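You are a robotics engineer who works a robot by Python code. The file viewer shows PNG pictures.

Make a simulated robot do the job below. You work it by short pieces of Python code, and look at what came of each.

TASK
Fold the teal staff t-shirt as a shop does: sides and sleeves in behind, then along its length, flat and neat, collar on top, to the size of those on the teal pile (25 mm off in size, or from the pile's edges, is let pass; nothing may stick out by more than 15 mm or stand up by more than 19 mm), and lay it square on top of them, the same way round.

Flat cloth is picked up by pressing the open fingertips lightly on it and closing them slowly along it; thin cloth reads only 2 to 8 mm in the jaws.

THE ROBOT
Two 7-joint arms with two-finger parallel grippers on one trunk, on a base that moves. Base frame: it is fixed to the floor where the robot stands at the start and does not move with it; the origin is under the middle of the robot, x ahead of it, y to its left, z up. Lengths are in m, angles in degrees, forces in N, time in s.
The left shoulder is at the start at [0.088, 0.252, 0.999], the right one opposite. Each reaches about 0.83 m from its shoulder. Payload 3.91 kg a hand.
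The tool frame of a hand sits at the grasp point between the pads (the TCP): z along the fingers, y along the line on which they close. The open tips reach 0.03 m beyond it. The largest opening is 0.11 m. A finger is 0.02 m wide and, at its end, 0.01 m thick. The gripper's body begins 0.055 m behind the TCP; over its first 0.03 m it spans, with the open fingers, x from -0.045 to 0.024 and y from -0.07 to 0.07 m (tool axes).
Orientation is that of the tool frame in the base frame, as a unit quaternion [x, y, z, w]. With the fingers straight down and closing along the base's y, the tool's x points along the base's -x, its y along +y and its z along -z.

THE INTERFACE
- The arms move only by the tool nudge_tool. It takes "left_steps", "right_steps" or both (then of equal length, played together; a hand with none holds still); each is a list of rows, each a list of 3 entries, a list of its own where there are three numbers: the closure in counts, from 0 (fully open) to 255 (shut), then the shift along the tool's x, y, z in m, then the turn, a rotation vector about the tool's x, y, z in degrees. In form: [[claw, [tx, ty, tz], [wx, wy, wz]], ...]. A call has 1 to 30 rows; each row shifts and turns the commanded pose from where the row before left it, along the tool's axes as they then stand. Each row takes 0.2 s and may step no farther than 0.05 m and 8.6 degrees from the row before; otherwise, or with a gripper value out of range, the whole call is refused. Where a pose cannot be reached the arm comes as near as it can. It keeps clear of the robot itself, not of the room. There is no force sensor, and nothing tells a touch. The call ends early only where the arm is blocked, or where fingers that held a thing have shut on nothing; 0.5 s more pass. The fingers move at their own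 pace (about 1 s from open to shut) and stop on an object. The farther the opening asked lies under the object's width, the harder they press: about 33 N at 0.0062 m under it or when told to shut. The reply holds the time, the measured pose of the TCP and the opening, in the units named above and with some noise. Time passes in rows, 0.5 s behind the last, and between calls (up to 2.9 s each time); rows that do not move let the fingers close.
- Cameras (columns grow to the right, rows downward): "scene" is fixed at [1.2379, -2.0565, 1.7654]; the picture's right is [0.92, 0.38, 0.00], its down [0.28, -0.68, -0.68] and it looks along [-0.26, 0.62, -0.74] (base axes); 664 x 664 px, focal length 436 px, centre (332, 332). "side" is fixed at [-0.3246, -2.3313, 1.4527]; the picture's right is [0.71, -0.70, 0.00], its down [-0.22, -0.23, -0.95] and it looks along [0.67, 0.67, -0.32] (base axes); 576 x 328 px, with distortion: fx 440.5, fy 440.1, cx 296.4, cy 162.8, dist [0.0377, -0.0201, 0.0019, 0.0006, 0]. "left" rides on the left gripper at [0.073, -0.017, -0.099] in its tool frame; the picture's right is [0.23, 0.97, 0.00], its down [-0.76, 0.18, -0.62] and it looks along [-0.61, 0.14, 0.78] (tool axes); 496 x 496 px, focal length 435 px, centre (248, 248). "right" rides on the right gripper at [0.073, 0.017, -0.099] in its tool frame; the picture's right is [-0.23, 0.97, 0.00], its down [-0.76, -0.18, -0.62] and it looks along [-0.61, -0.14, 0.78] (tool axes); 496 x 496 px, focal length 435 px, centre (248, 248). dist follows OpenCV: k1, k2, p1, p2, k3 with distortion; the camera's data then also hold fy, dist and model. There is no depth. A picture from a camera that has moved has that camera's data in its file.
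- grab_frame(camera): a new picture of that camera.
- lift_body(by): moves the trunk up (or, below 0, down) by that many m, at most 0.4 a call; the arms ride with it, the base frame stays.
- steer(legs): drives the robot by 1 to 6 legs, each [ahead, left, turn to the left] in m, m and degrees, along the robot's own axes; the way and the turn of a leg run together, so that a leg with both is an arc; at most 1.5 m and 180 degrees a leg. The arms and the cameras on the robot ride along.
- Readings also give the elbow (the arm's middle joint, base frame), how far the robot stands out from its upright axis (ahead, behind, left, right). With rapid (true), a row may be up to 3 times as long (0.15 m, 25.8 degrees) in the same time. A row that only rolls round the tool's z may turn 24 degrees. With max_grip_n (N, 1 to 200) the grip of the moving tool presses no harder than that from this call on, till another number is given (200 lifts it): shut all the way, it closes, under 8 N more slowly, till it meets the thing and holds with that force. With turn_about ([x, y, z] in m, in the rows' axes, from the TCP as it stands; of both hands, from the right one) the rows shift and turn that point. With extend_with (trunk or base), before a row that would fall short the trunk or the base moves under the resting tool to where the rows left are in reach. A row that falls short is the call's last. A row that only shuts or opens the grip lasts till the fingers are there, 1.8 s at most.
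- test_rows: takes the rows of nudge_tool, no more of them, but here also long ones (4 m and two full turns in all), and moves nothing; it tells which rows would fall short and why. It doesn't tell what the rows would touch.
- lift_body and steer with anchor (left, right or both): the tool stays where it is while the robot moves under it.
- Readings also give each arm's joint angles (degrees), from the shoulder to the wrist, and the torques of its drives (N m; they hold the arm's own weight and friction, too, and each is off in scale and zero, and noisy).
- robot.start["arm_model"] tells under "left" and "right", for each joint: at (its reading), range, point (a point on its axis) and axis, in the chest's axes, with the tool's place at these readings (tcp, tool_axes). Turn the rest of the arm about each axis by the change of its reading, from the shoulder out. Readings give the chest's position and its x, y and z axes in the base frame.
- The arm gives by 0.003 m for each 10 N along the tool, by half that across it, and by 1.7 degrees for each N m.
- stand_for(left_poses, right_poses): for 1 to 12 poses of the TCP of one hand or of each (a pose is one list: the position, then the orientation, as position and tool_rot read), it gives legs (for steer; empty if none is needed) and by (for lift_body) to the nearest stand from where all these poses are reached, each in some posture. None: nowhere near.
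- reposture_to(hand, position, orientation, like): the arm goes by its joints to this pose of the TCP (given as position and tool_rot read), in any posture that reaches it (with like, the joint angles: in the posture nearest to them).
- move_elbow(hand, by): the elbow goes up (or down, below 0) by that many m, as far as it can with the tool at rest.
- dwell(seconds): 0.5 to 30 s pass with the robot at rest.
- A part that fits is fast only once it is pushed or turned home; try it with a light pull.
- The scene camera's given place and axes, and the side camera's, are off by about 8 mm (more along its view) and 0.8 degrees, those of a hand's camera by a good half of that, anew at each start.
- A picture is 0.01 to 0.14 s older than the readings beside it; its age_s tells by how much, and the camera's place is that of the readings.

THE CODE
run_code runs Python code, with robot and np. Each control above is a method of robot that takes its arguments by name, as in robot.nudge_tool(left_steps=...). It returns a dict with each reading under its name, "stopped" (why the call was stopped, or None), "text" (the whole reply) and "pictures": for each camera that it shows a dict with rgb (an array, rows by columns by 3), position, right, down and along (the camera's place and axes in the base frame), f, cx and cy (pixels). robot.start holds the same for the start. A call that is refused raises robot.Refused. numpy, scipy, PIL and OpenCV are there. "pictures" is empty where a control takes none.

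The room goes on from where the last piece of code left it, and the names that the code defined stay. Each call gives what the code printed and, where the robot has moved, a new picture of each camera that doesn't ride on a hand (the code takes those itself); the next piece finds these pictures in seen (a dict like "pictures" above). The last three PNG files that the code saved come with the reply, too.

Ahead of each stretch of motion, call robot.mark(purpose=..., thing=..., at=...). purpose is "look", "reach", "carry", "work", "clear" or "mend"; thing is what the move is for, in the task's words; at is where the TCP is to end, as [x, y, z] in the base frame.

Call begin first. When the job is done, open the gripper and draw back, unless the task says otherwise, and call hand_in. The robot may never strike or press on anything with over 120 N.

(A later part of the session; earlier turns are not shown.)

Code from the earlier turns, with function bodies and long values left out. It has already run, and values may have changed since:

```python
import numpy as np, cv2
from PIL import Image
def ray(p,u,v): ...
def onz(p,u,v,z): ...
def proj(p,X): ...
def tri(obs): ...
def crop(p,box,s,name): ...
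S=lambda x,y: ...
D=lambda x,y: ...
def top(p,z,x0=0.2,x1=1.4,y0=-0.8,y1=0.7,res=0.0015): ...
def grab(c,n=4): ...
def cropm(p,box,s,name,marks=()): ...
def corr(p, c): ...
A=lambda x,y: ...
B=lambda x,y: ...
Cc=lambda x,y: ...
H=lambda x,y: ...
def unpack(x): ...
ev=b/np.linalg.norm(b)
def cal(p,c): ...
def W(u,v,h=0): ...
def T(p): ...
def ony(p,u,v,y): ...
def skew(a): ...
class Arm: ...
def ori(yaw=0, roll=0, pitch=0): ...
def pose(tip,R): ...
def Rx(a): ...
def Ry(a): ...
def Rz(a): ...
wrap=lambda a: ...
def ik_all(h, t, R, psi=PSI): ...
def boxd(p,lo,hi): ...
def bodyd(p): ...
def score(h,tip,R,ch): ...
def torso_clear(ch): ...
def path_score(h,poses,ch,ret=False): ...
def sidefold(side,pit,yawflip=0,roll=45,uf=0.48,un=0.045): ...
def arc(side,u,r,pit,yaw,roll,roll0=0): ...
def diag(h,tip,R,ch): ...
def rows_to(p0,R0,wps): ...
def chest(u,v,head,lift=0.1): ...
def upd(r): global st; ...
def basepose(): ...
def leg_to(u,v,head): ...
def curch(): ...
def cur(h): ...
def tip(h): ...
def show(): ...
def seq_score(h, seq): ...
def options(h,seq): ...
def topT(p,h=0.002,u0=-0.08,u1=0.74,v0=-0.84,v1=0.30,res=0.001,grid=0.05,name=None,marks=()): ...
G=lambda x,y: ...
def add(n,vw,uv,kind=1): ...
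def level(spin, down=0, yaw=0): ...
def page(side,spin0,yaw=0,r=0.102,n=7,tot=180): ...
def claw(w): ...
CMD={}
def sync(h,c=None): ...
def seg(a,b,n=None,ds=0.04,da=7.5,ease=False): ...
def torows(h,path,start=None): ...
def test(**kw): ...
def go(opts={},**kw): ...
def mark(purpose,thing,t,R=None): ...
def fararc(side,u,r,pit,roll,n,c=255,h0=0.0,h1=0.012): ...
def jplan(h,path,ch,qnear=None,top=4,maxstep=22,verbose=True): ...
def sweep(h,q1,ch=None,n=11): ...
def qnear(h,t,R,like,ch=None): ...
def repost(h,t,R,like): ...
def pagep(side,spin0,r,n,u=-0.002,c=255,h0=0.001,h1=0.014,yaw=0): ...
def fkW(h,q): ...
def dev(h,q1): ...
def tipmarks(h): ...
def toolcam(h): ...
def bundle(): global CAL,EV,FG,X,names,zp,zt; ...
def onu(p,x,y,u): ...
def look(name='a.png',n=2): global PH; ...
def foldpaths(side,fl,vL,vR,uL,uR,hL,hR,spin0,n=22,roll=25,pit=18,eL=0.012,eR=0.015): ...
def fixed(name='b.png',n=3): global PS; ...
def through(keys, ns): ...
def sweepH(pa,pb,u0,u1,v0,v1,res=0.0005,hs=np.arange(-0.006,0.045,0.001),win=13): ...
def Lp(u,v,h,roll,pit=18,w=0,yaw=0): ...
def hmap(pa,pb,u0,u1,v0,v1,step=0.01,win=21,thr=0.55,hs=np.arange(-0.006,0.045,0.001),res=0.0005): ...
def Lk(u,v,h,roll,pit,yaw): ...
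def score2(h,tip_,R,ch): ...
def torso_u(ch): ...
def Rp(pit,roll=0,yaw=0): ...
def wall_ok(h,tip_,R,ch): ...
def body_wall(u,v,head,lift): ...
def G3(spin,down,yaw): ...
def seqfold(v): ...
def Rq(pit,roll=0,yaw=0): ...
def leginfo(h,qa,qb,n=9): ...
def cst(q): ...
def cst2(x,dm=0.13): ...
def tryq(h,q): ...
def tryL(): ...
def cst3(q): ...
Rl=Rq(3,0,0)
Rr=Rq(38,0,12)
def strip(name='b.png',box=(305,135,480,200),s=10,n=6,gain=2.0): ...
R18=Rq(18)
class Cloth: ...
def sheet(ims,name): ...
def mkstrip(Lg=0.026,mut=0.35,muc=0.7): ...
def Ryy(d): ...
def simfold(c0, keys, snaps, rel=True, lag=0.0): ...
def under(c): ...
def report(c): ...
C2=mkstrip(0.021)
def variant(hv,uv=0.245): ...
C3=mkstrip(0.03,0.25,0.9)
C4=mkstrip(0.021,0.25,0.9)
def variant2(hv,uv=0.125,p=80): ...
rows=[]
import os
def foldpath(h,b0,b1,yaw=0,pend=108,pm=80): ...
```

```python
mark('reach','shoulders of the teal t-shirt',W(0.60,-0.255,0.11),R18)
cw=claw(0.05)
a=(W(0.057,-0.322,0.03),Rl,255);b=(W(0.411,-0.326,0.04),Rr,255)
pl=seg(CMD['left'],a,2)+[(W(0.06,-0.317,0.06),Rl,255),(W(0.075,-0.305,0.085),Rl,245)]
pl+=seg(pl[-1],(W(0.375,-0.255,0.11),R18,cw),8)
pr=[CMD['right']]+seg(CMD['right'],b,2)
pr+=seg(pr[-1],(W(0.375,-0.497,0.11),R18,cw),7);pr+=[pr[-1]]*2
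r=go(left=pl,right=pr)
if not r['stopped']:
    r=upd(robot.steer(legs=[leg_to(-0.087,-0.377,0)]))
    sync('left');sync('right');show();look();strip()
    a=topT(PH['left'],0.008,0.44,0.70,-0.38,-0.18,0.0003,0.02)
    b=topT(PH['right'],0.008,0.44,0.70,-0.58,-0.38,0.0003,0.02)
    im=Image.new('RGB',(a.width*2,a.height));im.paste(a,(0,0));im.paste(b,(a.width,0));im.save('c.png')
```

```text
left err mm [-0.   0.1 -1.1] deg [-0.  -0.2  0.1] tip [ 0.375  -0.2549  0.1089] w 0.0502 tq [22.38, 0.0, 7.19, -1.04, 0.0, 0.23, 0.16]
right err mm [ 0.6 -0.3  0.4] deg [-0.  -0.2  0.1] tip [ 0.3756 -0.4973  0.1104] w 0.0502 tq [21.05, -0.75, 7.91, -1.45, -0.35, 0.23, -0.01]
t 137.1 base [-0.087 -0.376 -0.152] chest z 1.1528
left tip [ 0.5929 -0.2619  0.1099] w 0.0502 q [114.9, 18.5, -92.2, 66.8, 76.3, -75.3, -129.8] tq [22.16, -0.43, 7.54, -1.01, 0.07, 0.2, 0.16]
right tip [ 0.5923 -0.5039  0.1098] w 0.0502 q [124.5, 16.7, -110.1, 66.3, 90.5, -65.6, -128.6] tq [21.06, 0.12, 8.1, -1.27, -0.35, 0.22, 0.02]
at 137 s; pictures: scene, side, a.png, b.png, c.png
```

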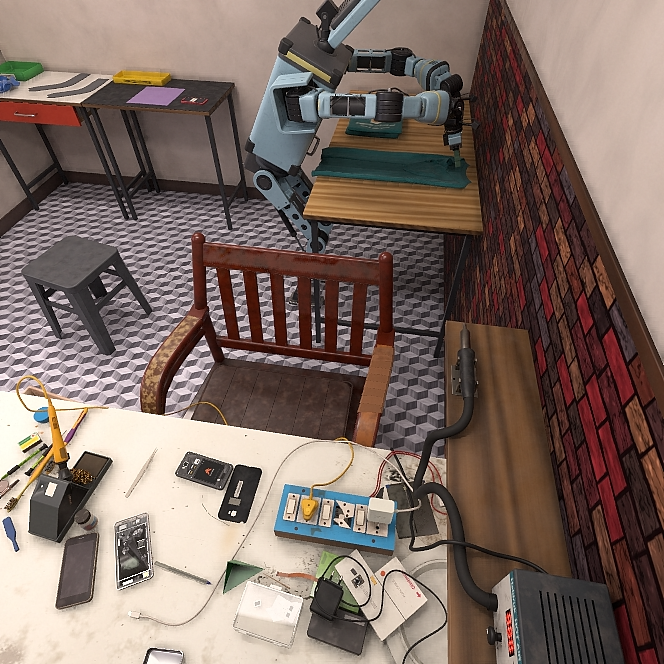

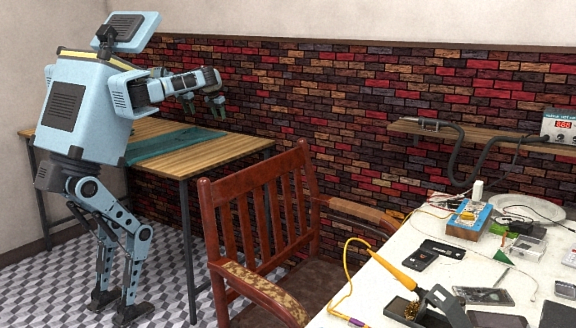

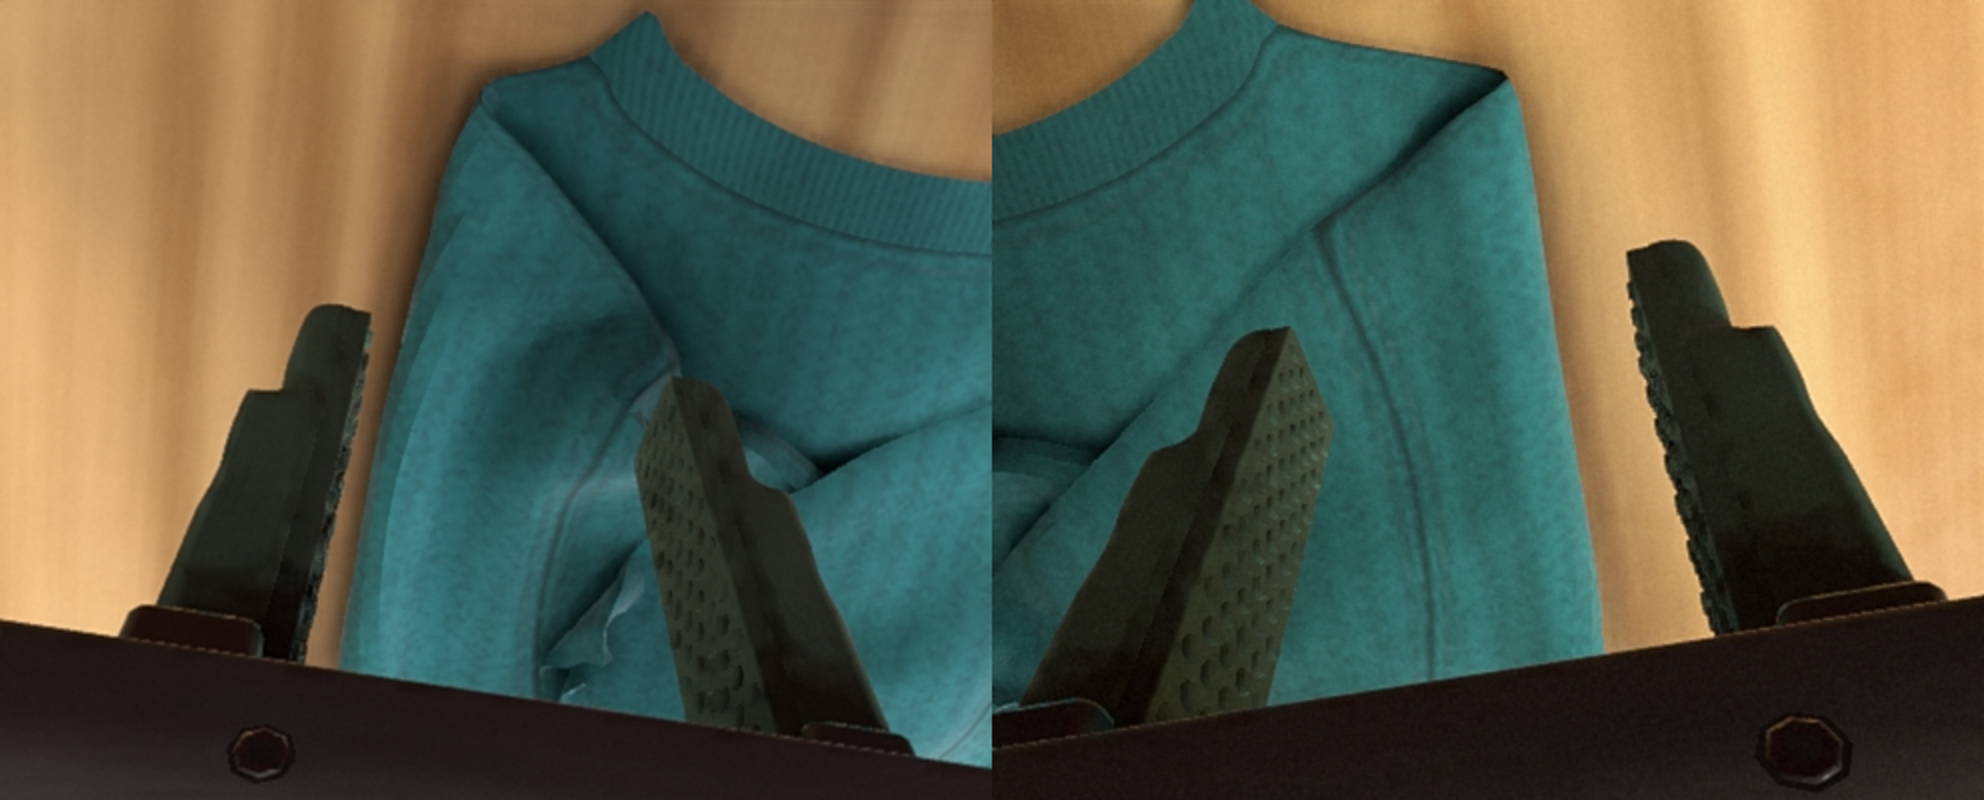

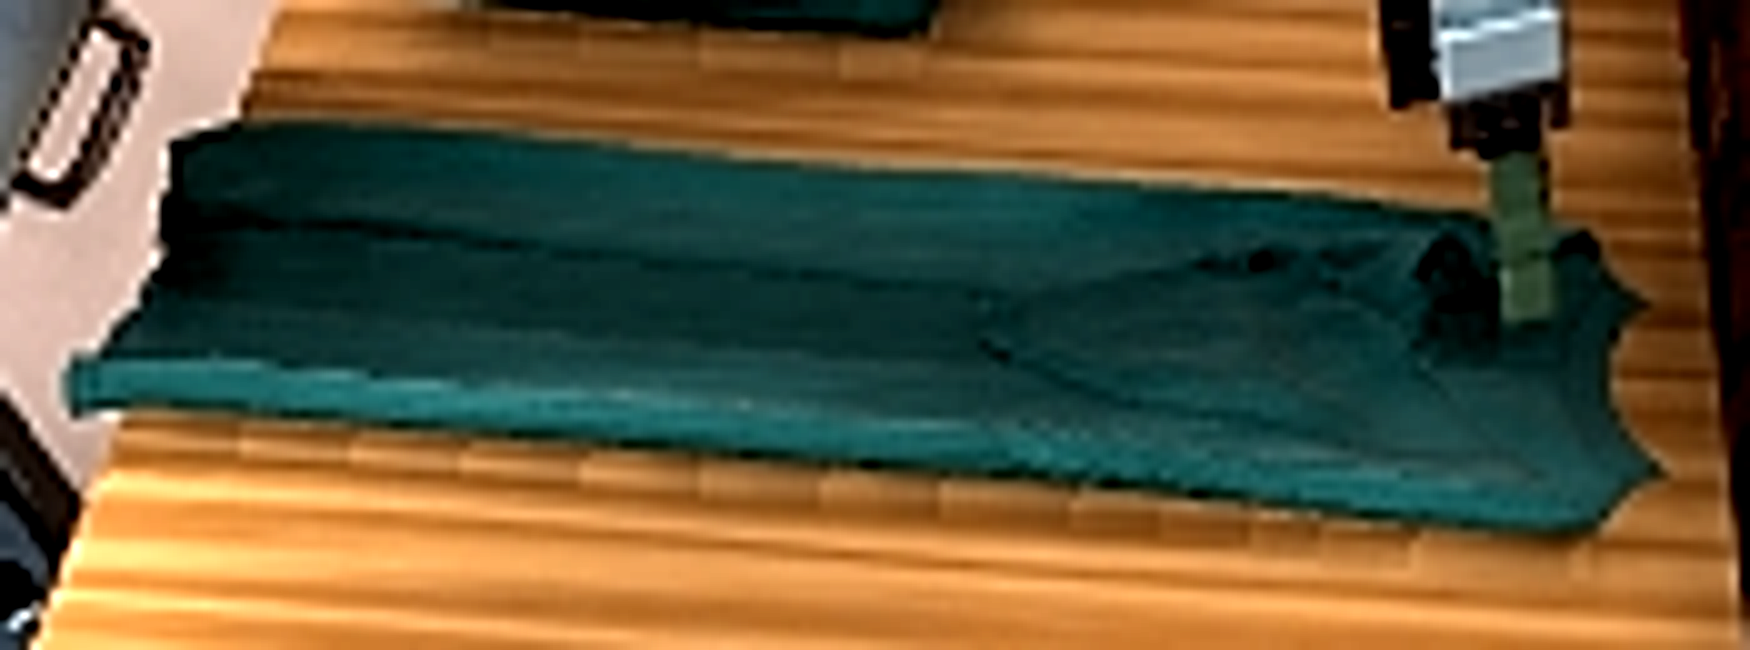

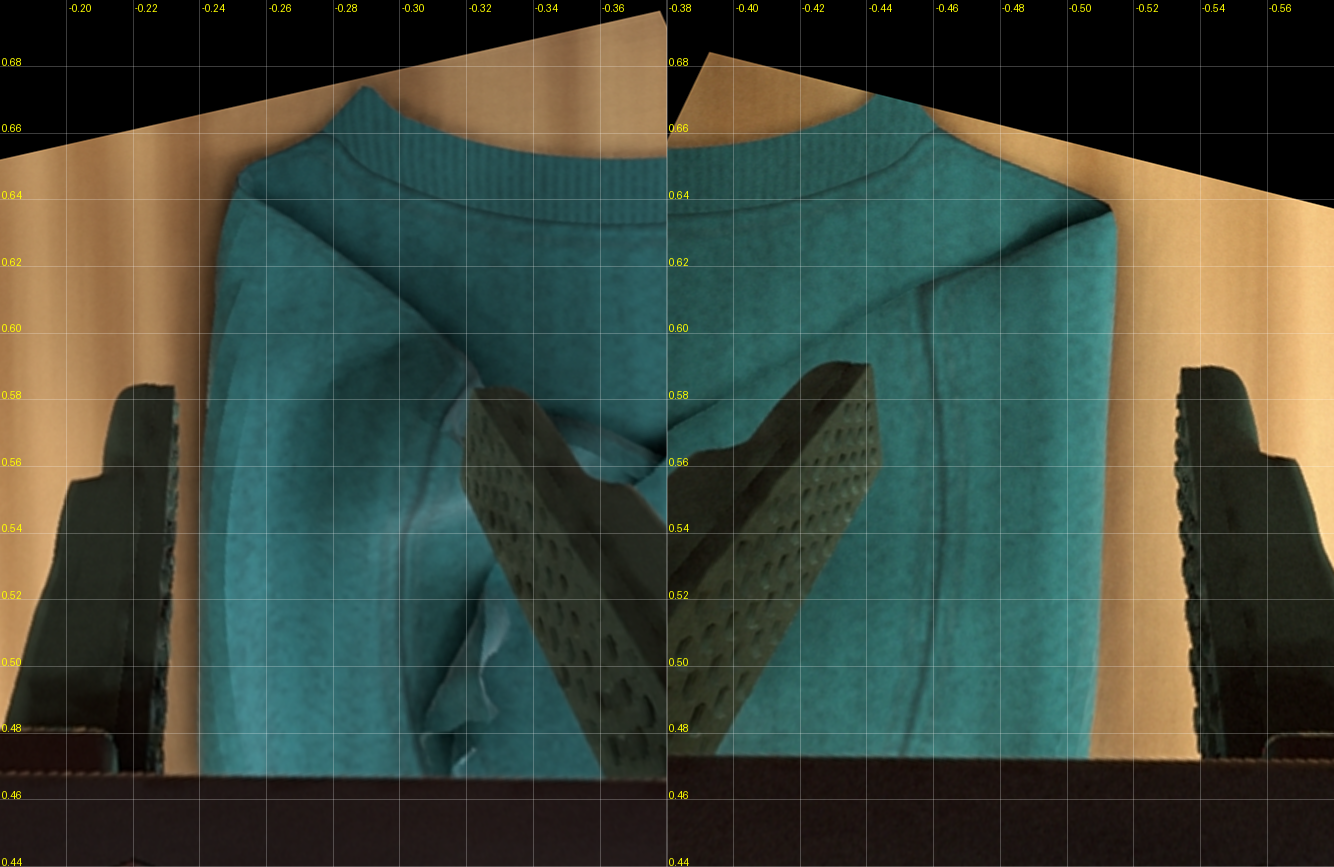

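```python
RL=Rq(18,10);RR=Rq(18,-10);c30=claw(0.030)
gl=np.array([0.630,-0.2555]);gr=np.array([0.620,-0.5055])
mark('reach','shoulders of the teal t-shirt',W(*gl,0.003),RL)
pl=seg(CMD['left'],(W(*gl,0.028),RL,c30),4,ease=True);pr=seg(CMD['right'],(W(*gr,0.028),RR,c30),4,ease=True)
r=go(left=pl,right=pr);look()
a=topT(PH['left'],0.008,0.56,0.68,-0.32,-0.20,0.0002,0.01,marks=[(0.63,-0.2405),(0.63,-0.2705)])
b=topT(PH['right'],0.008,0.56,0.68,-0.56,-0.44,0.0002,0.01,marks=[(0.62,-0.5205),(0.62,-0.4905)])
im=Image.new('RGB',(a.width*2,a.height));im.paste(a,(0,0));im.paste(b,(a.width,0));im.save('c.png')
```

```text
left err mm [ 0.6 -0.1  0.1] deg [ 0.2 -0.2  0. ] tip [ 0.6306 -0.2556  0.0281] w 0.0301 tq [22.54, -0.52, 6.01, -0.11, 0.17, 0.42, 0.19]
right err mm [ 0.2 -1.  -0.5] deg [-0.3 -0.2  0.2] tip [ 0.6202 -0.5065  0.0275] w 0.0301 tq [21.54, -0.82, 7.43, -0.35, -0.27, 0.45, -0.03]
at 138 s; pictures: scene, side, a.png, c.png
```

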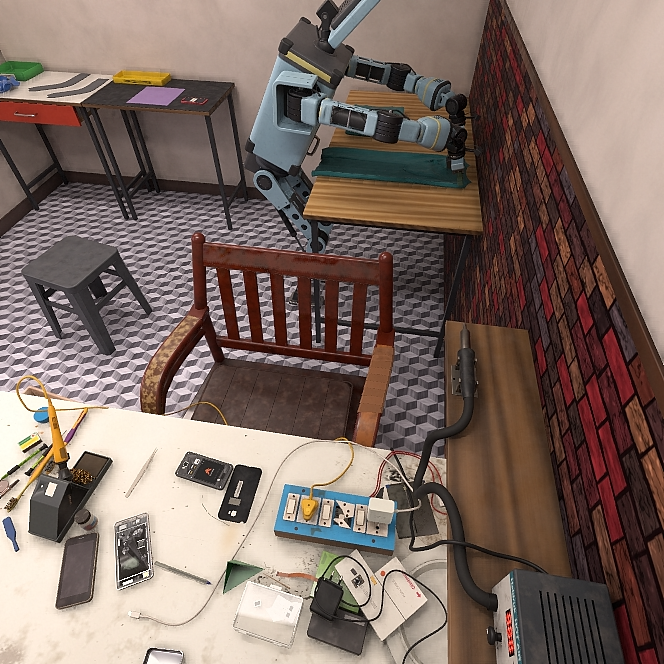

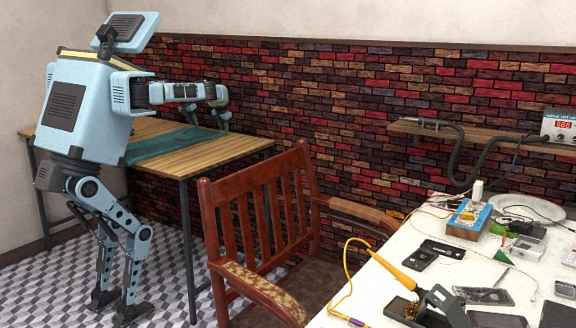

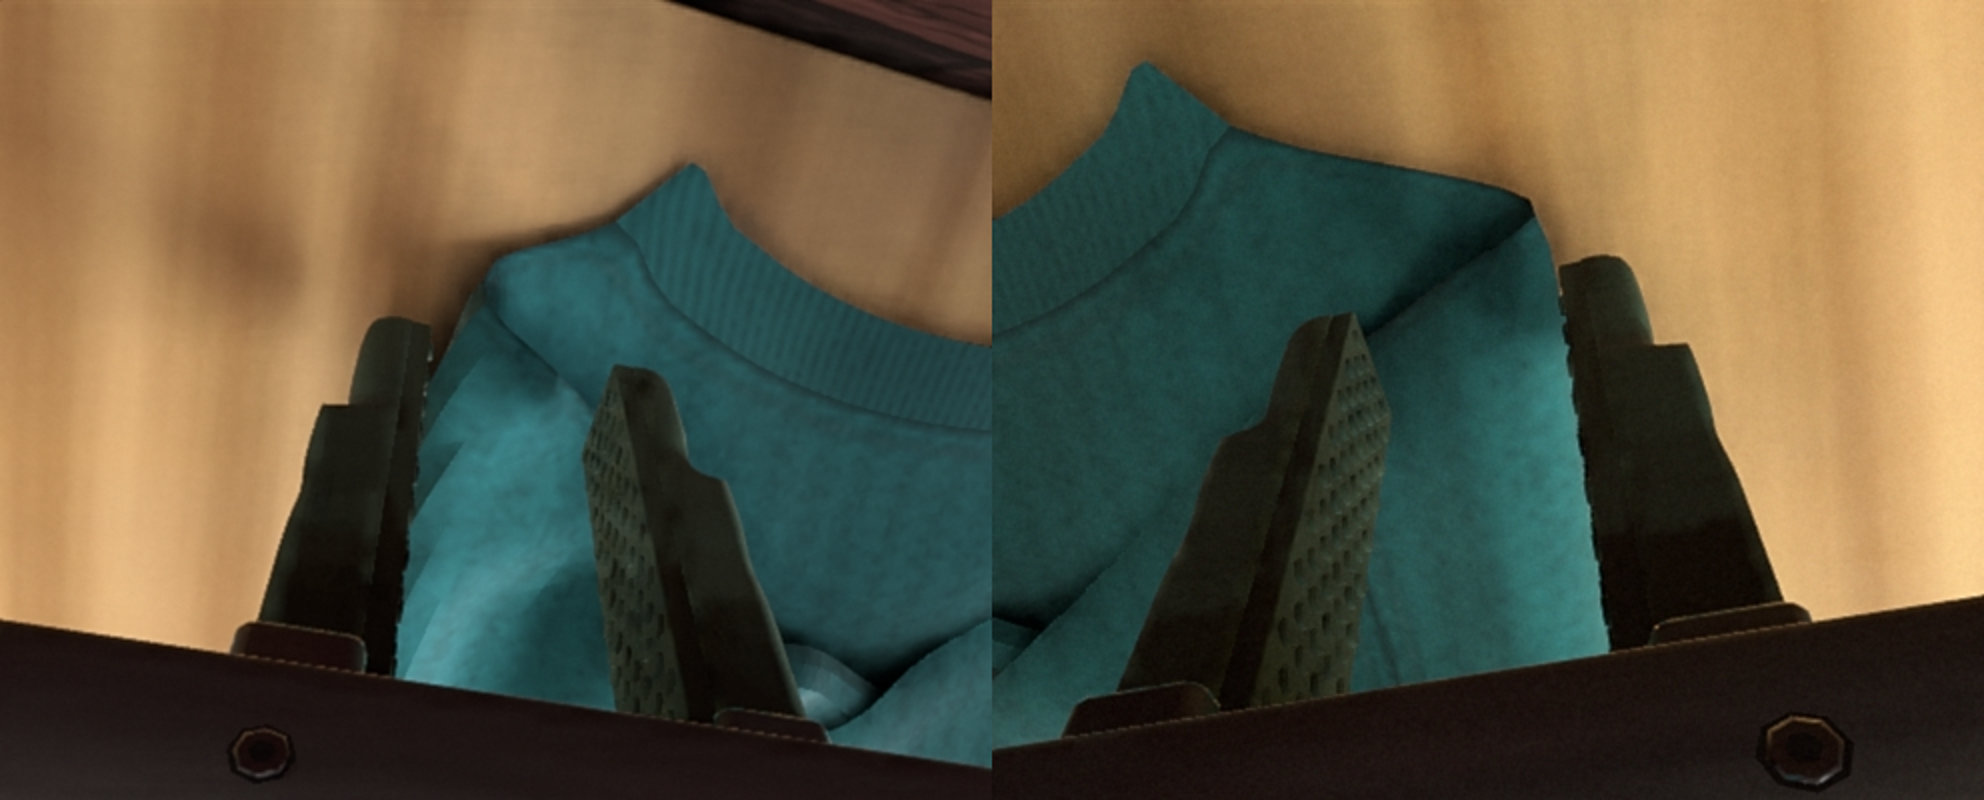

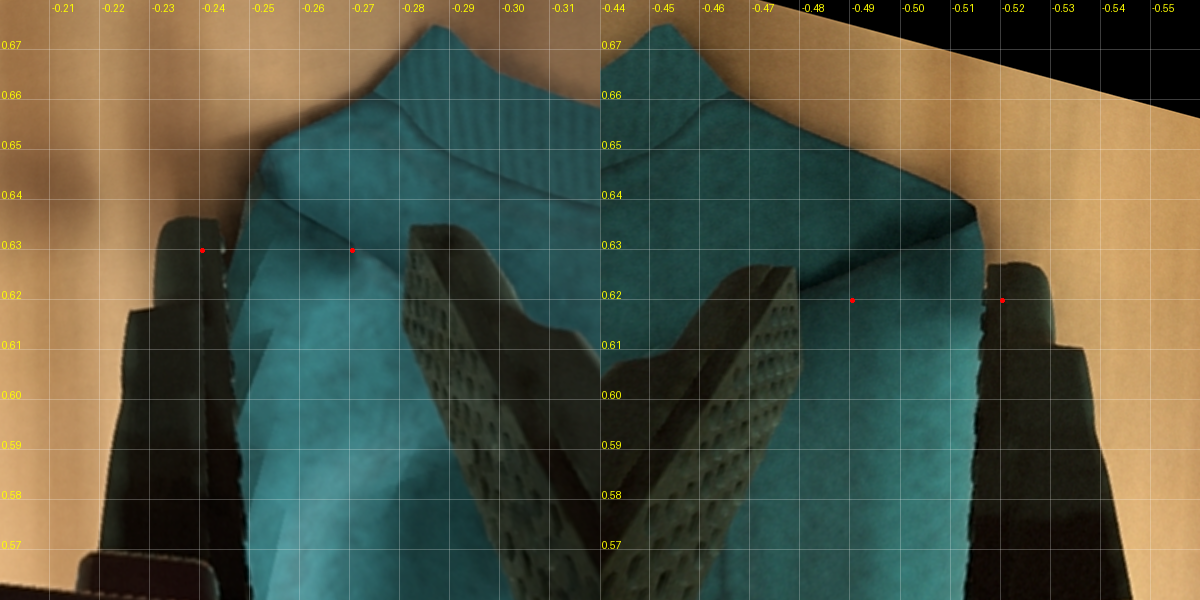

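```python
gl=np.array([0.624,-0.2535]);gr=np.array([0.621,-0.505])
pl=[(W(*gl,0.02),RL,c30)]+seg((W(*gl,0.02),RL,c30),(W(*gl,0.003),RL,c30),2)
pr=[(W(*gr,0.02),RR,c30)]+seg((W(*gr,0.02),RR,c30),(W(*gr,0.003),RR,c30),2)
r=go(left=pl,right=pr);look()
```

```text
left err mm [1.  0.2 4.7] deg [0.3 0.2 0.1] tip [ 0.625  -0.2533  0.0077] w 0.0301 tq [16.76, -1.08, 4.33, -0.55, 0.43, 0.02, 0.13]
right err mm [ 0.1 -0.6  3.9] deg [-0.3  0.2  0.2] tip [ 0.6211 -0.5056  0.0069] w 0.0301 tq [17.22, -1.83, 5.84, 0.41, 0.27, 0.17, 0.1]
at 139 s; pictures: scene, side, a.png
```

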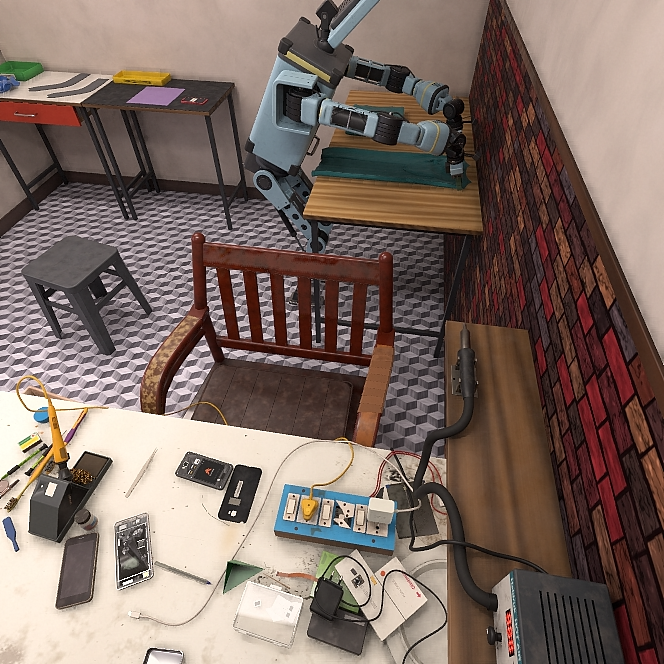

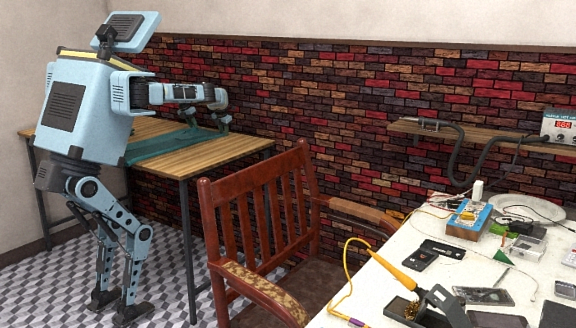

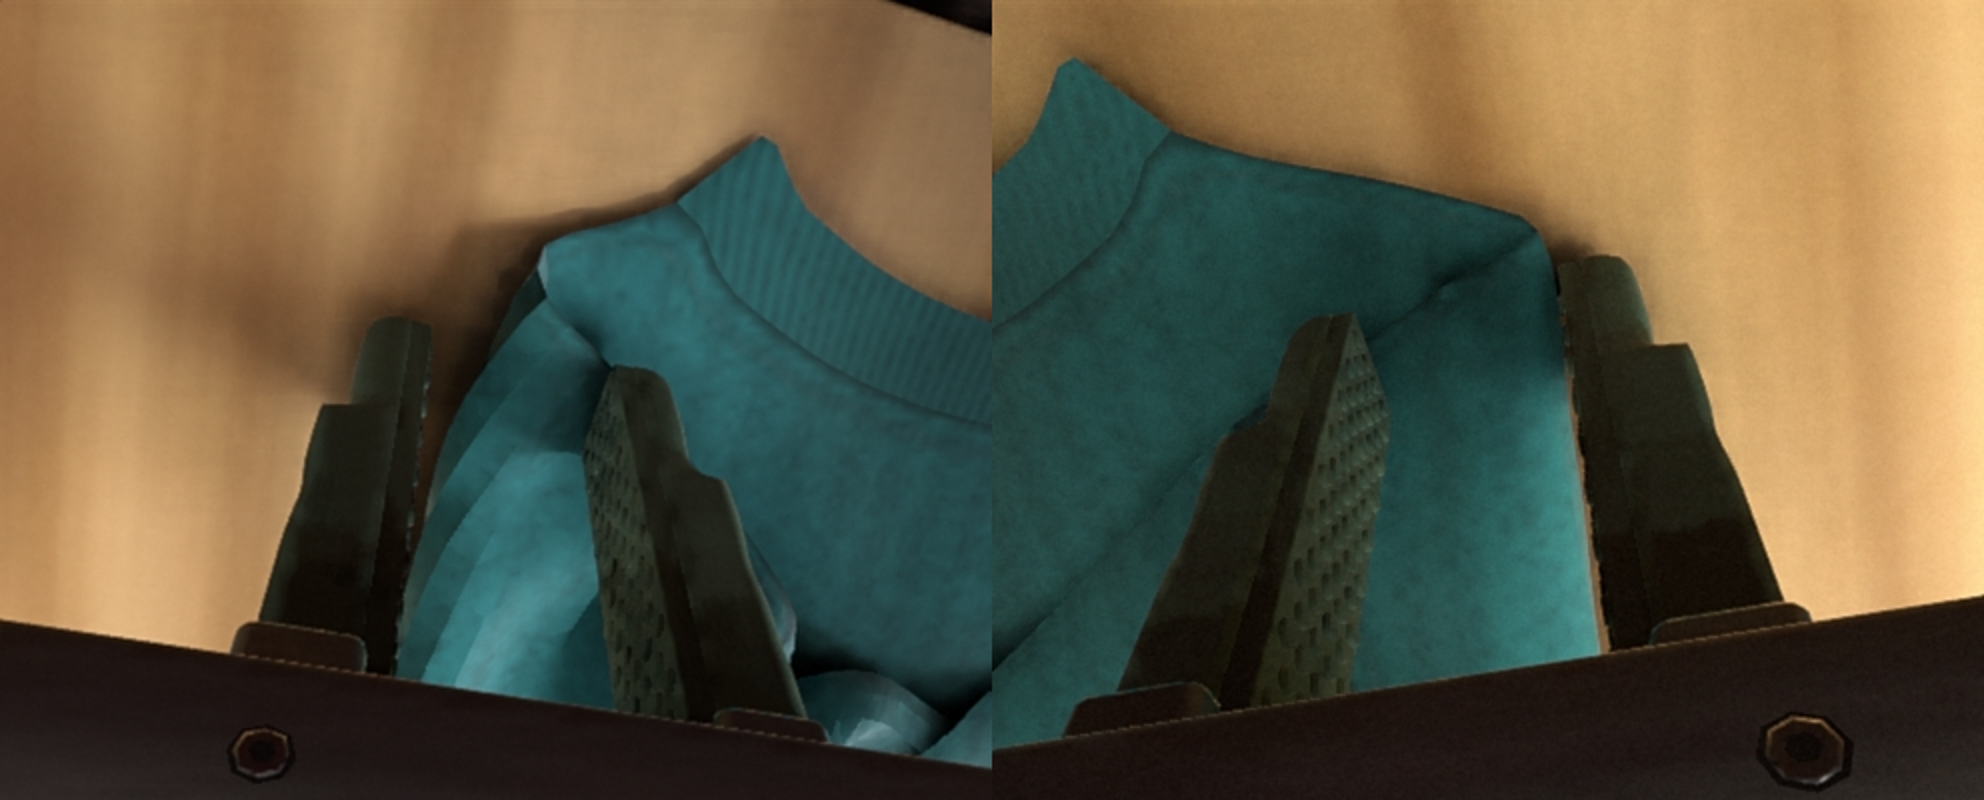

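```python
def closepath(h,h0,w0,n=5,wend=0.004):
    t,R,c=CMD[h];t=T(t);t0=W(t[0],t[1],h0);y=R[:,1]*np.sign(R[:,1]@ev)*(-1 if h=='left' else 1)
    P=[(t0+y*(w0-w)/2,R,claw(w)) for w in np.linspace(w0,0.013,n)[1:]]
    P.append((t0+y*(w0-0.007)/2,R,255));P+=[(t0+y*(w0-wend)/2,R,255)]*2
    return P
mark('work','shoulders of the teal t-shirt',W(0.624,-0.266,0.008),RL)
pl=closepath('left',0.0055,0.030);pr=closepath('right',0.005,0.030)
print([T(p[0]).round(4) for p in (pl[0],pl[-1],pr[0],pr[-1])])
r=go(left=pl,right=pr);look()
```

```text
[array([ 0.624 , -0.2556,  0.0059]), array([ 0.624 , -0.2663,  0.0078]), array([ 0.621 , -0.5029,  0.0054]), array([ 0.621 , -0.4922,  0.0073])]
left err mm [ 0.7 -0.1 -0.2] deg [ 0.1  0.1 -0.1] tip [ 0.6247 -0.2664  0.0076] w 0.0043 tq [21.67, -1.25, 6.11, -0.08, 0.27, 0.33, 0.21]
right err mm [ 0.1 -0.2  0.4] deg [-0.  -0.1 -0.1] tip [ 0.6211 -0.4924  0.0077] w 0.0043 tq [20.84, -1.3, 6.55, -0.14, -0.09, 0.28, 0.01]
at 141 s; pictures: scene, side, a.png
```

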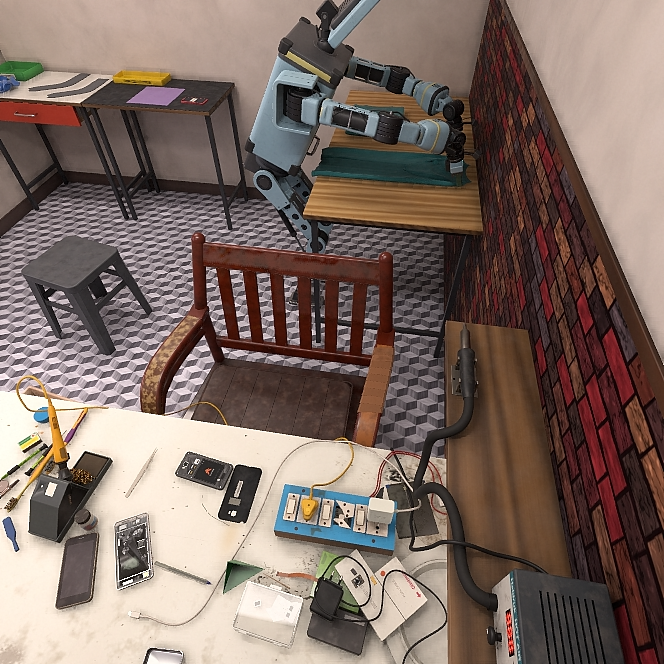

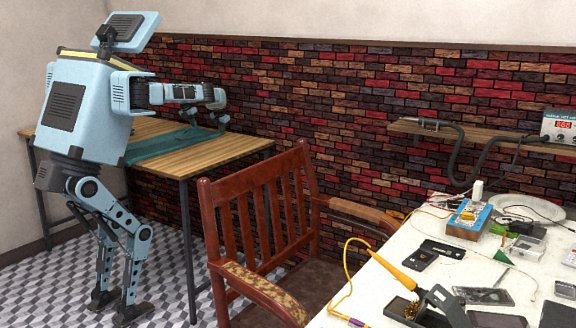

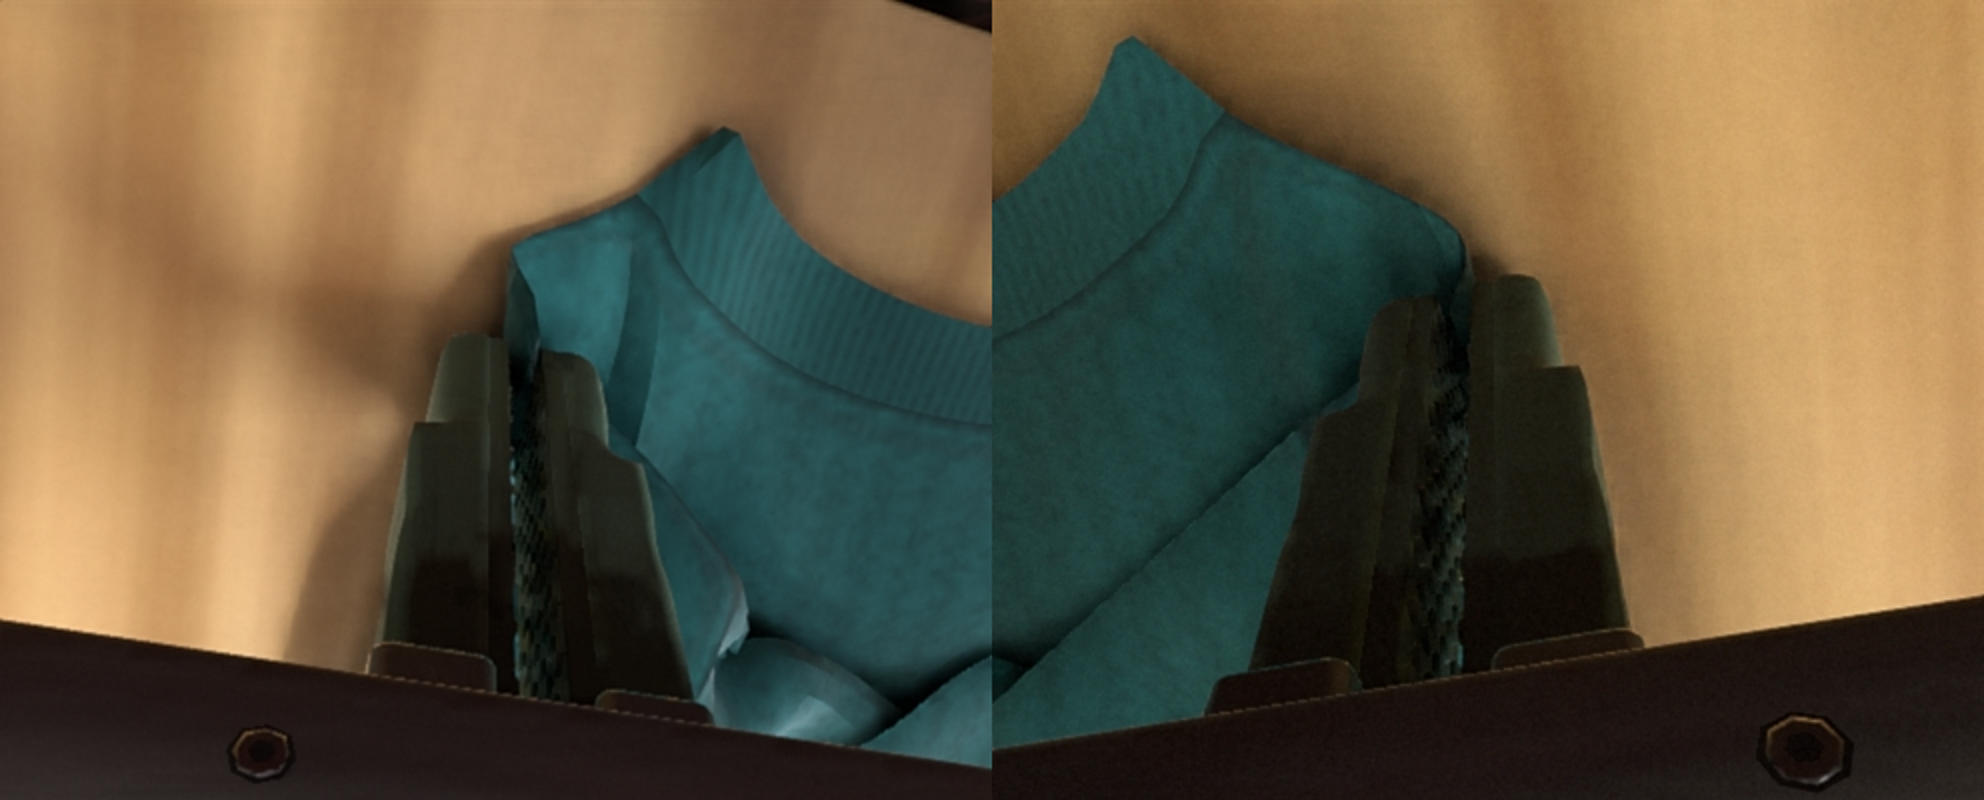

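```python
vl,vr=-0.2655,-0.493
def both(rows,du=0.003,dv=0.0,roll=10):
    return ([(W(u+du,vl+dv,h),Rq(p,roll),255) for u,h,p in rows],[(W(u,vr+dv,h),Rq(p,-roll),255) for u,h,p in rows])
mark('work','half fold of the teal t-shirt',W(0.57,vl,0.15),Rq(75,10))
k=through([(0.621,0.0075,18),(0.630,0.018,27),(0.641,0.028,38),(0.618,0.09,58),(0.568,0.15,78)],[2,2,4,4])
pl,pr=both(k)
test(left=pl,right=pr)
r=go(left=pl,right=pr);look();strip(box=(305,115,480,200));
```

```text
every row is in reach
left err mm [ 1.1 -0.  -0.3] deg [ 0.1 -0.2 -0.3] tip [ 0.5721 -0.2655  0.1497] w 0.004 tq [18.1, -0.51, 8.5, 0.98, -0.61, -0.16, 0.14]
right err mm [ 0.4  0.3 -0.7] deg [ 0.2 -0.4  0. ] tip [ 0.5684 -0.4927  0.1493] w 0.004 tq [17.3, -0.66, 8.96, 0.84, -1.08, -0.45, 0.01]
at 145 s; pictures: scene, side, a.png, b.png
```

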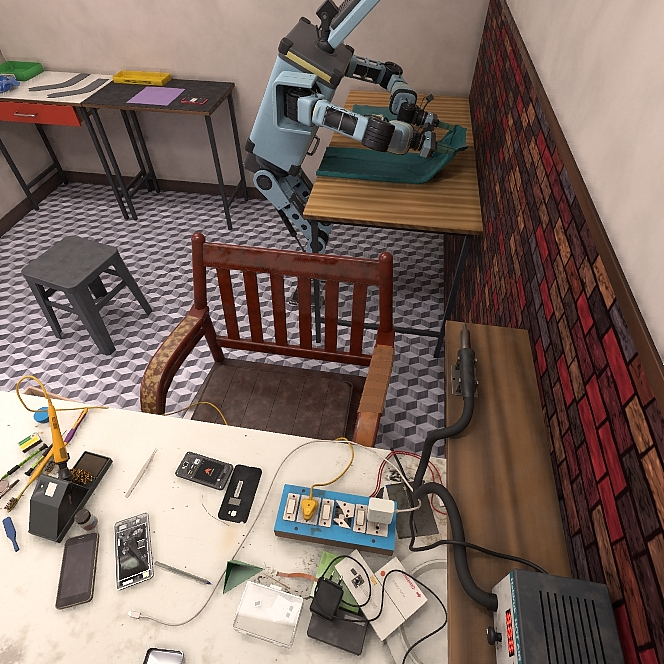

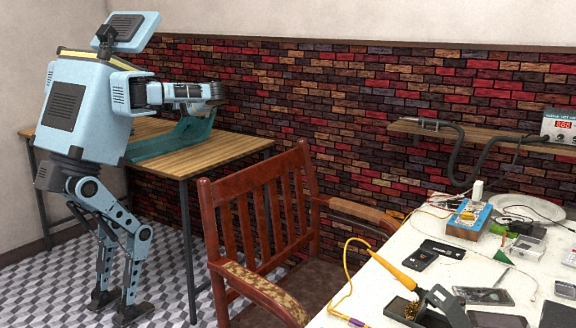

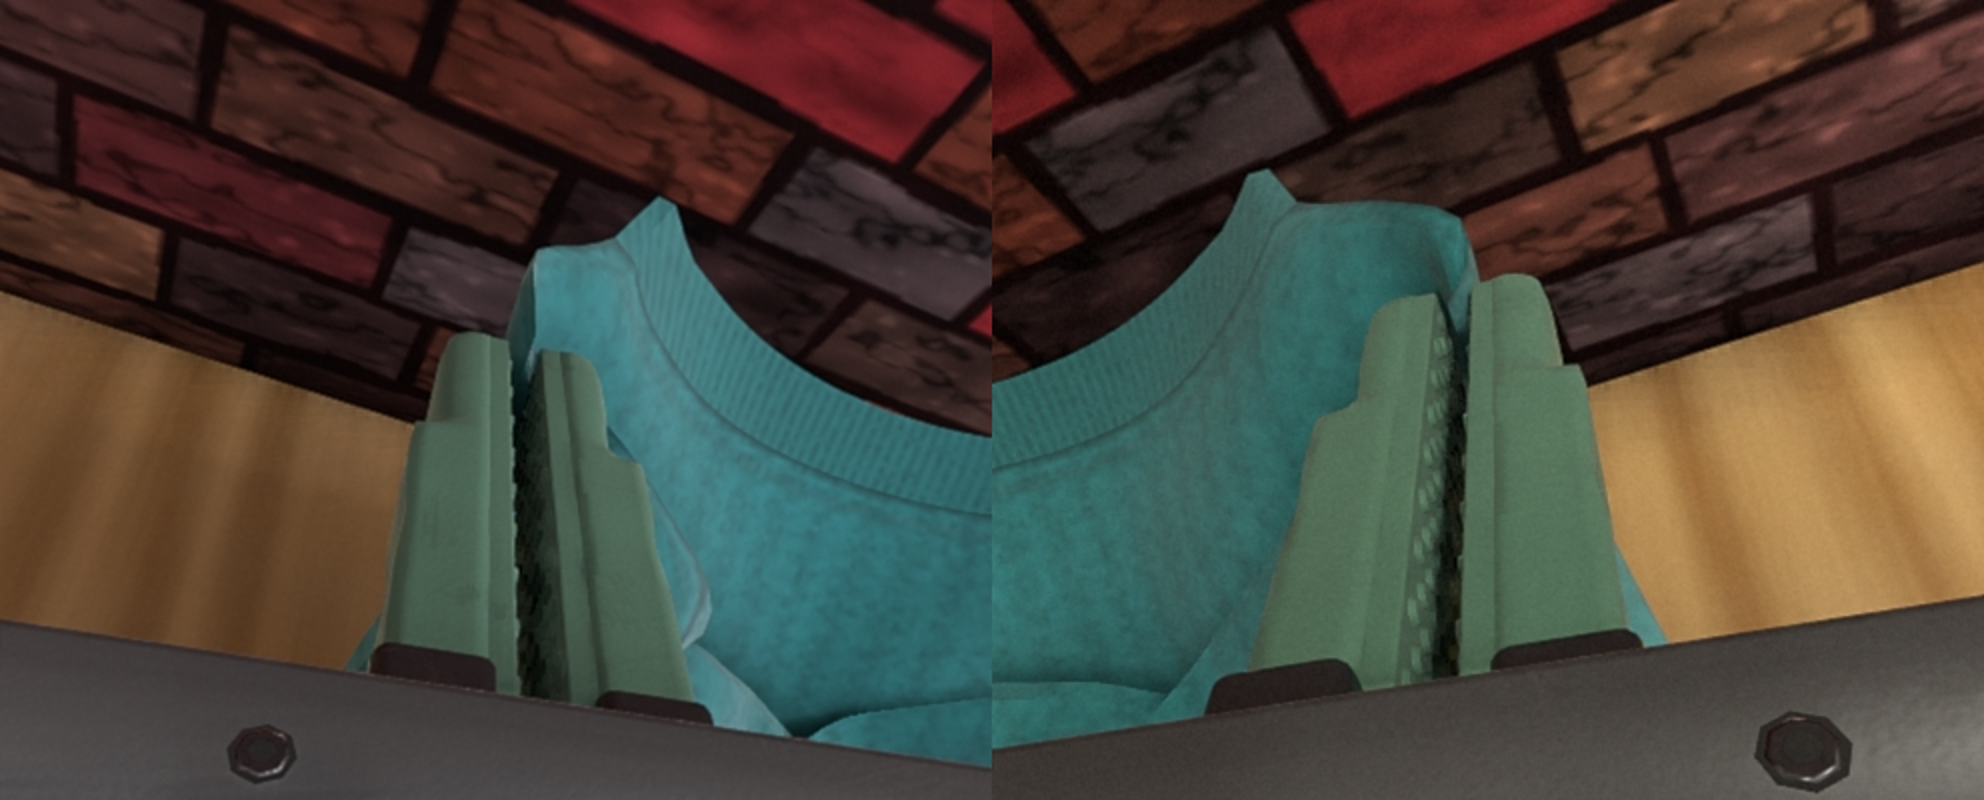

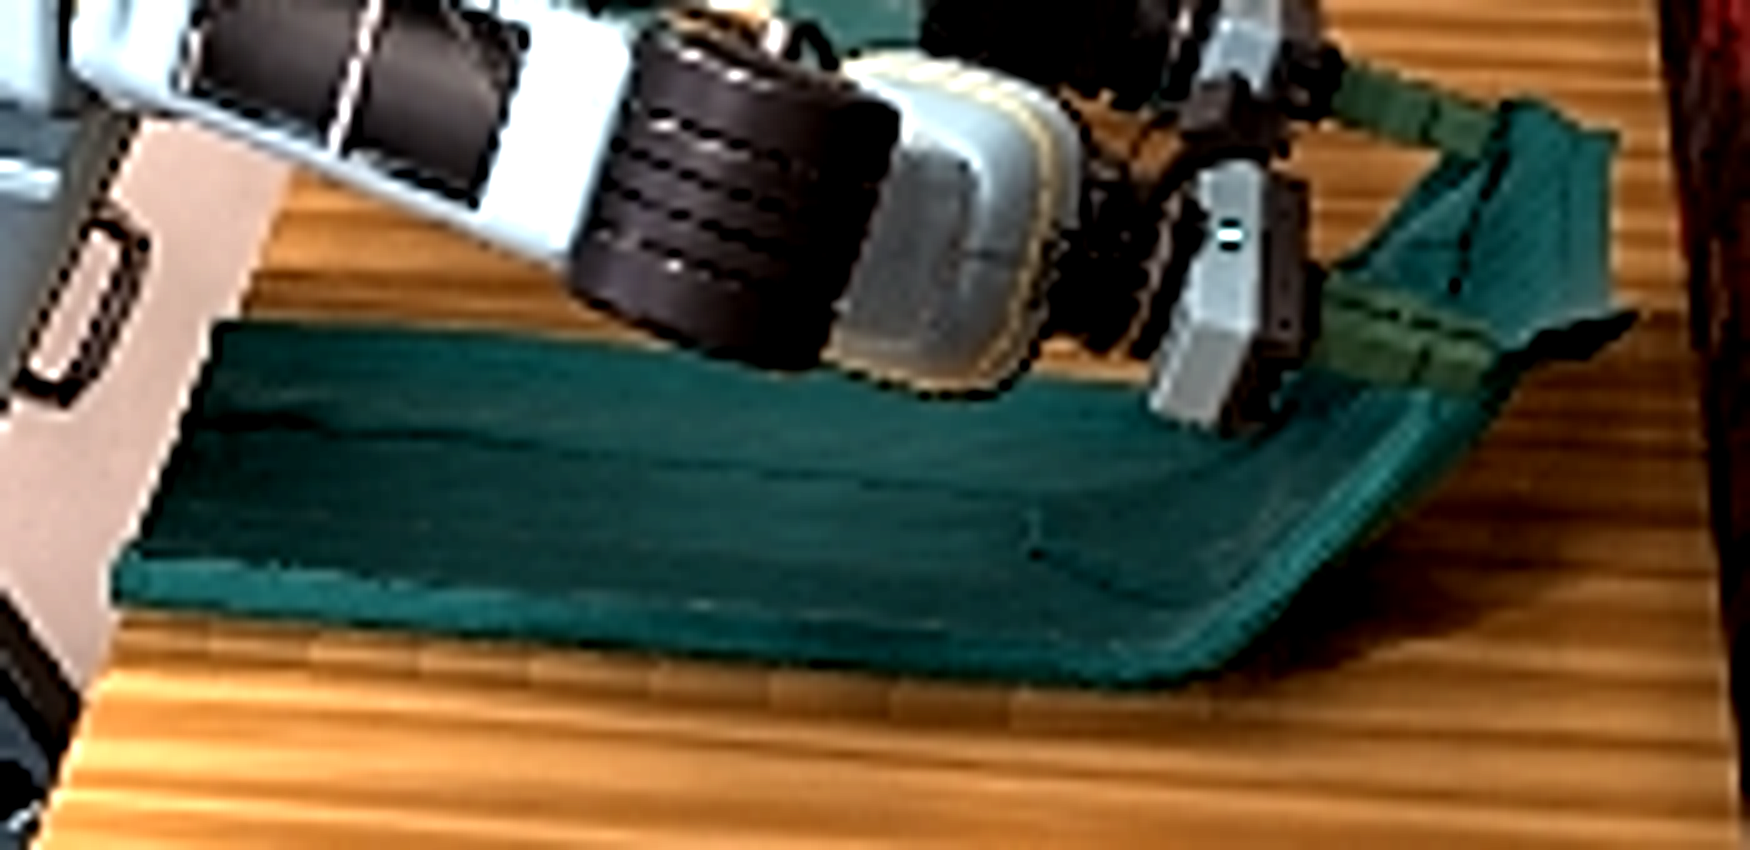

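```python
mark('work','half fold of the teal t-shirt',W(0.28,vl+0.008,0.168),Rq(92,10))
k=through([(0.568,0.15,78),(0.505,0.168,92)],[3])
pl,pr=both(k)
r=go(left=pl,right=pr)
b=basepose()
r=upd(robot.steer(legs=[leg_to(b[0]-0.22,b[1]+0.008,b[2])]))
sync('left');sync('right');show();look();strip(box=(305,115,480,200));fixed('c.png')
```

```text
left err mm [ 0.4  0.4 -0.5] deg [ 0.  -0.1 -0.3] tip [ 0.5084 -0.2651  0.1675] w 0.004 tq [16.4, 0.42, 8.05, 2.09, -0.61, -0.14, 0.11]
right err mm [-0.2  0.4 -0.2] deg [ 0.1 -0.1  0.2] tip [ 0.5048 -0.4926  0.1678] w 0.004 tq [16.1, -0.72, 8.19, 2.02, -1.1, -0.6, 0.06]
t 148.4 base [-0.313 -0.367  0.148] chest z 1.1528
left tip [ 0.2852 -0.2528  0.1681] w 0.004 q [92.6, 33.9, -97.3, 116.4, -29.3, -87.0, -70.8] tq [16.03, -0.22, 7.67, 2.1, -0.65, -0.27, 0.17]
right tip [ 0.2828 -0.4802  0.168 ] w 0.004 q [109.0, 29.2, -116.4, 116.6, -20.9, -93.4, -56.7] tq [15.92, -0.39, 8.32, 2.48, -0.97, -0.52, -0.04]
at 150 s; pictures: scene, side, a.png, b.png, c.png
```

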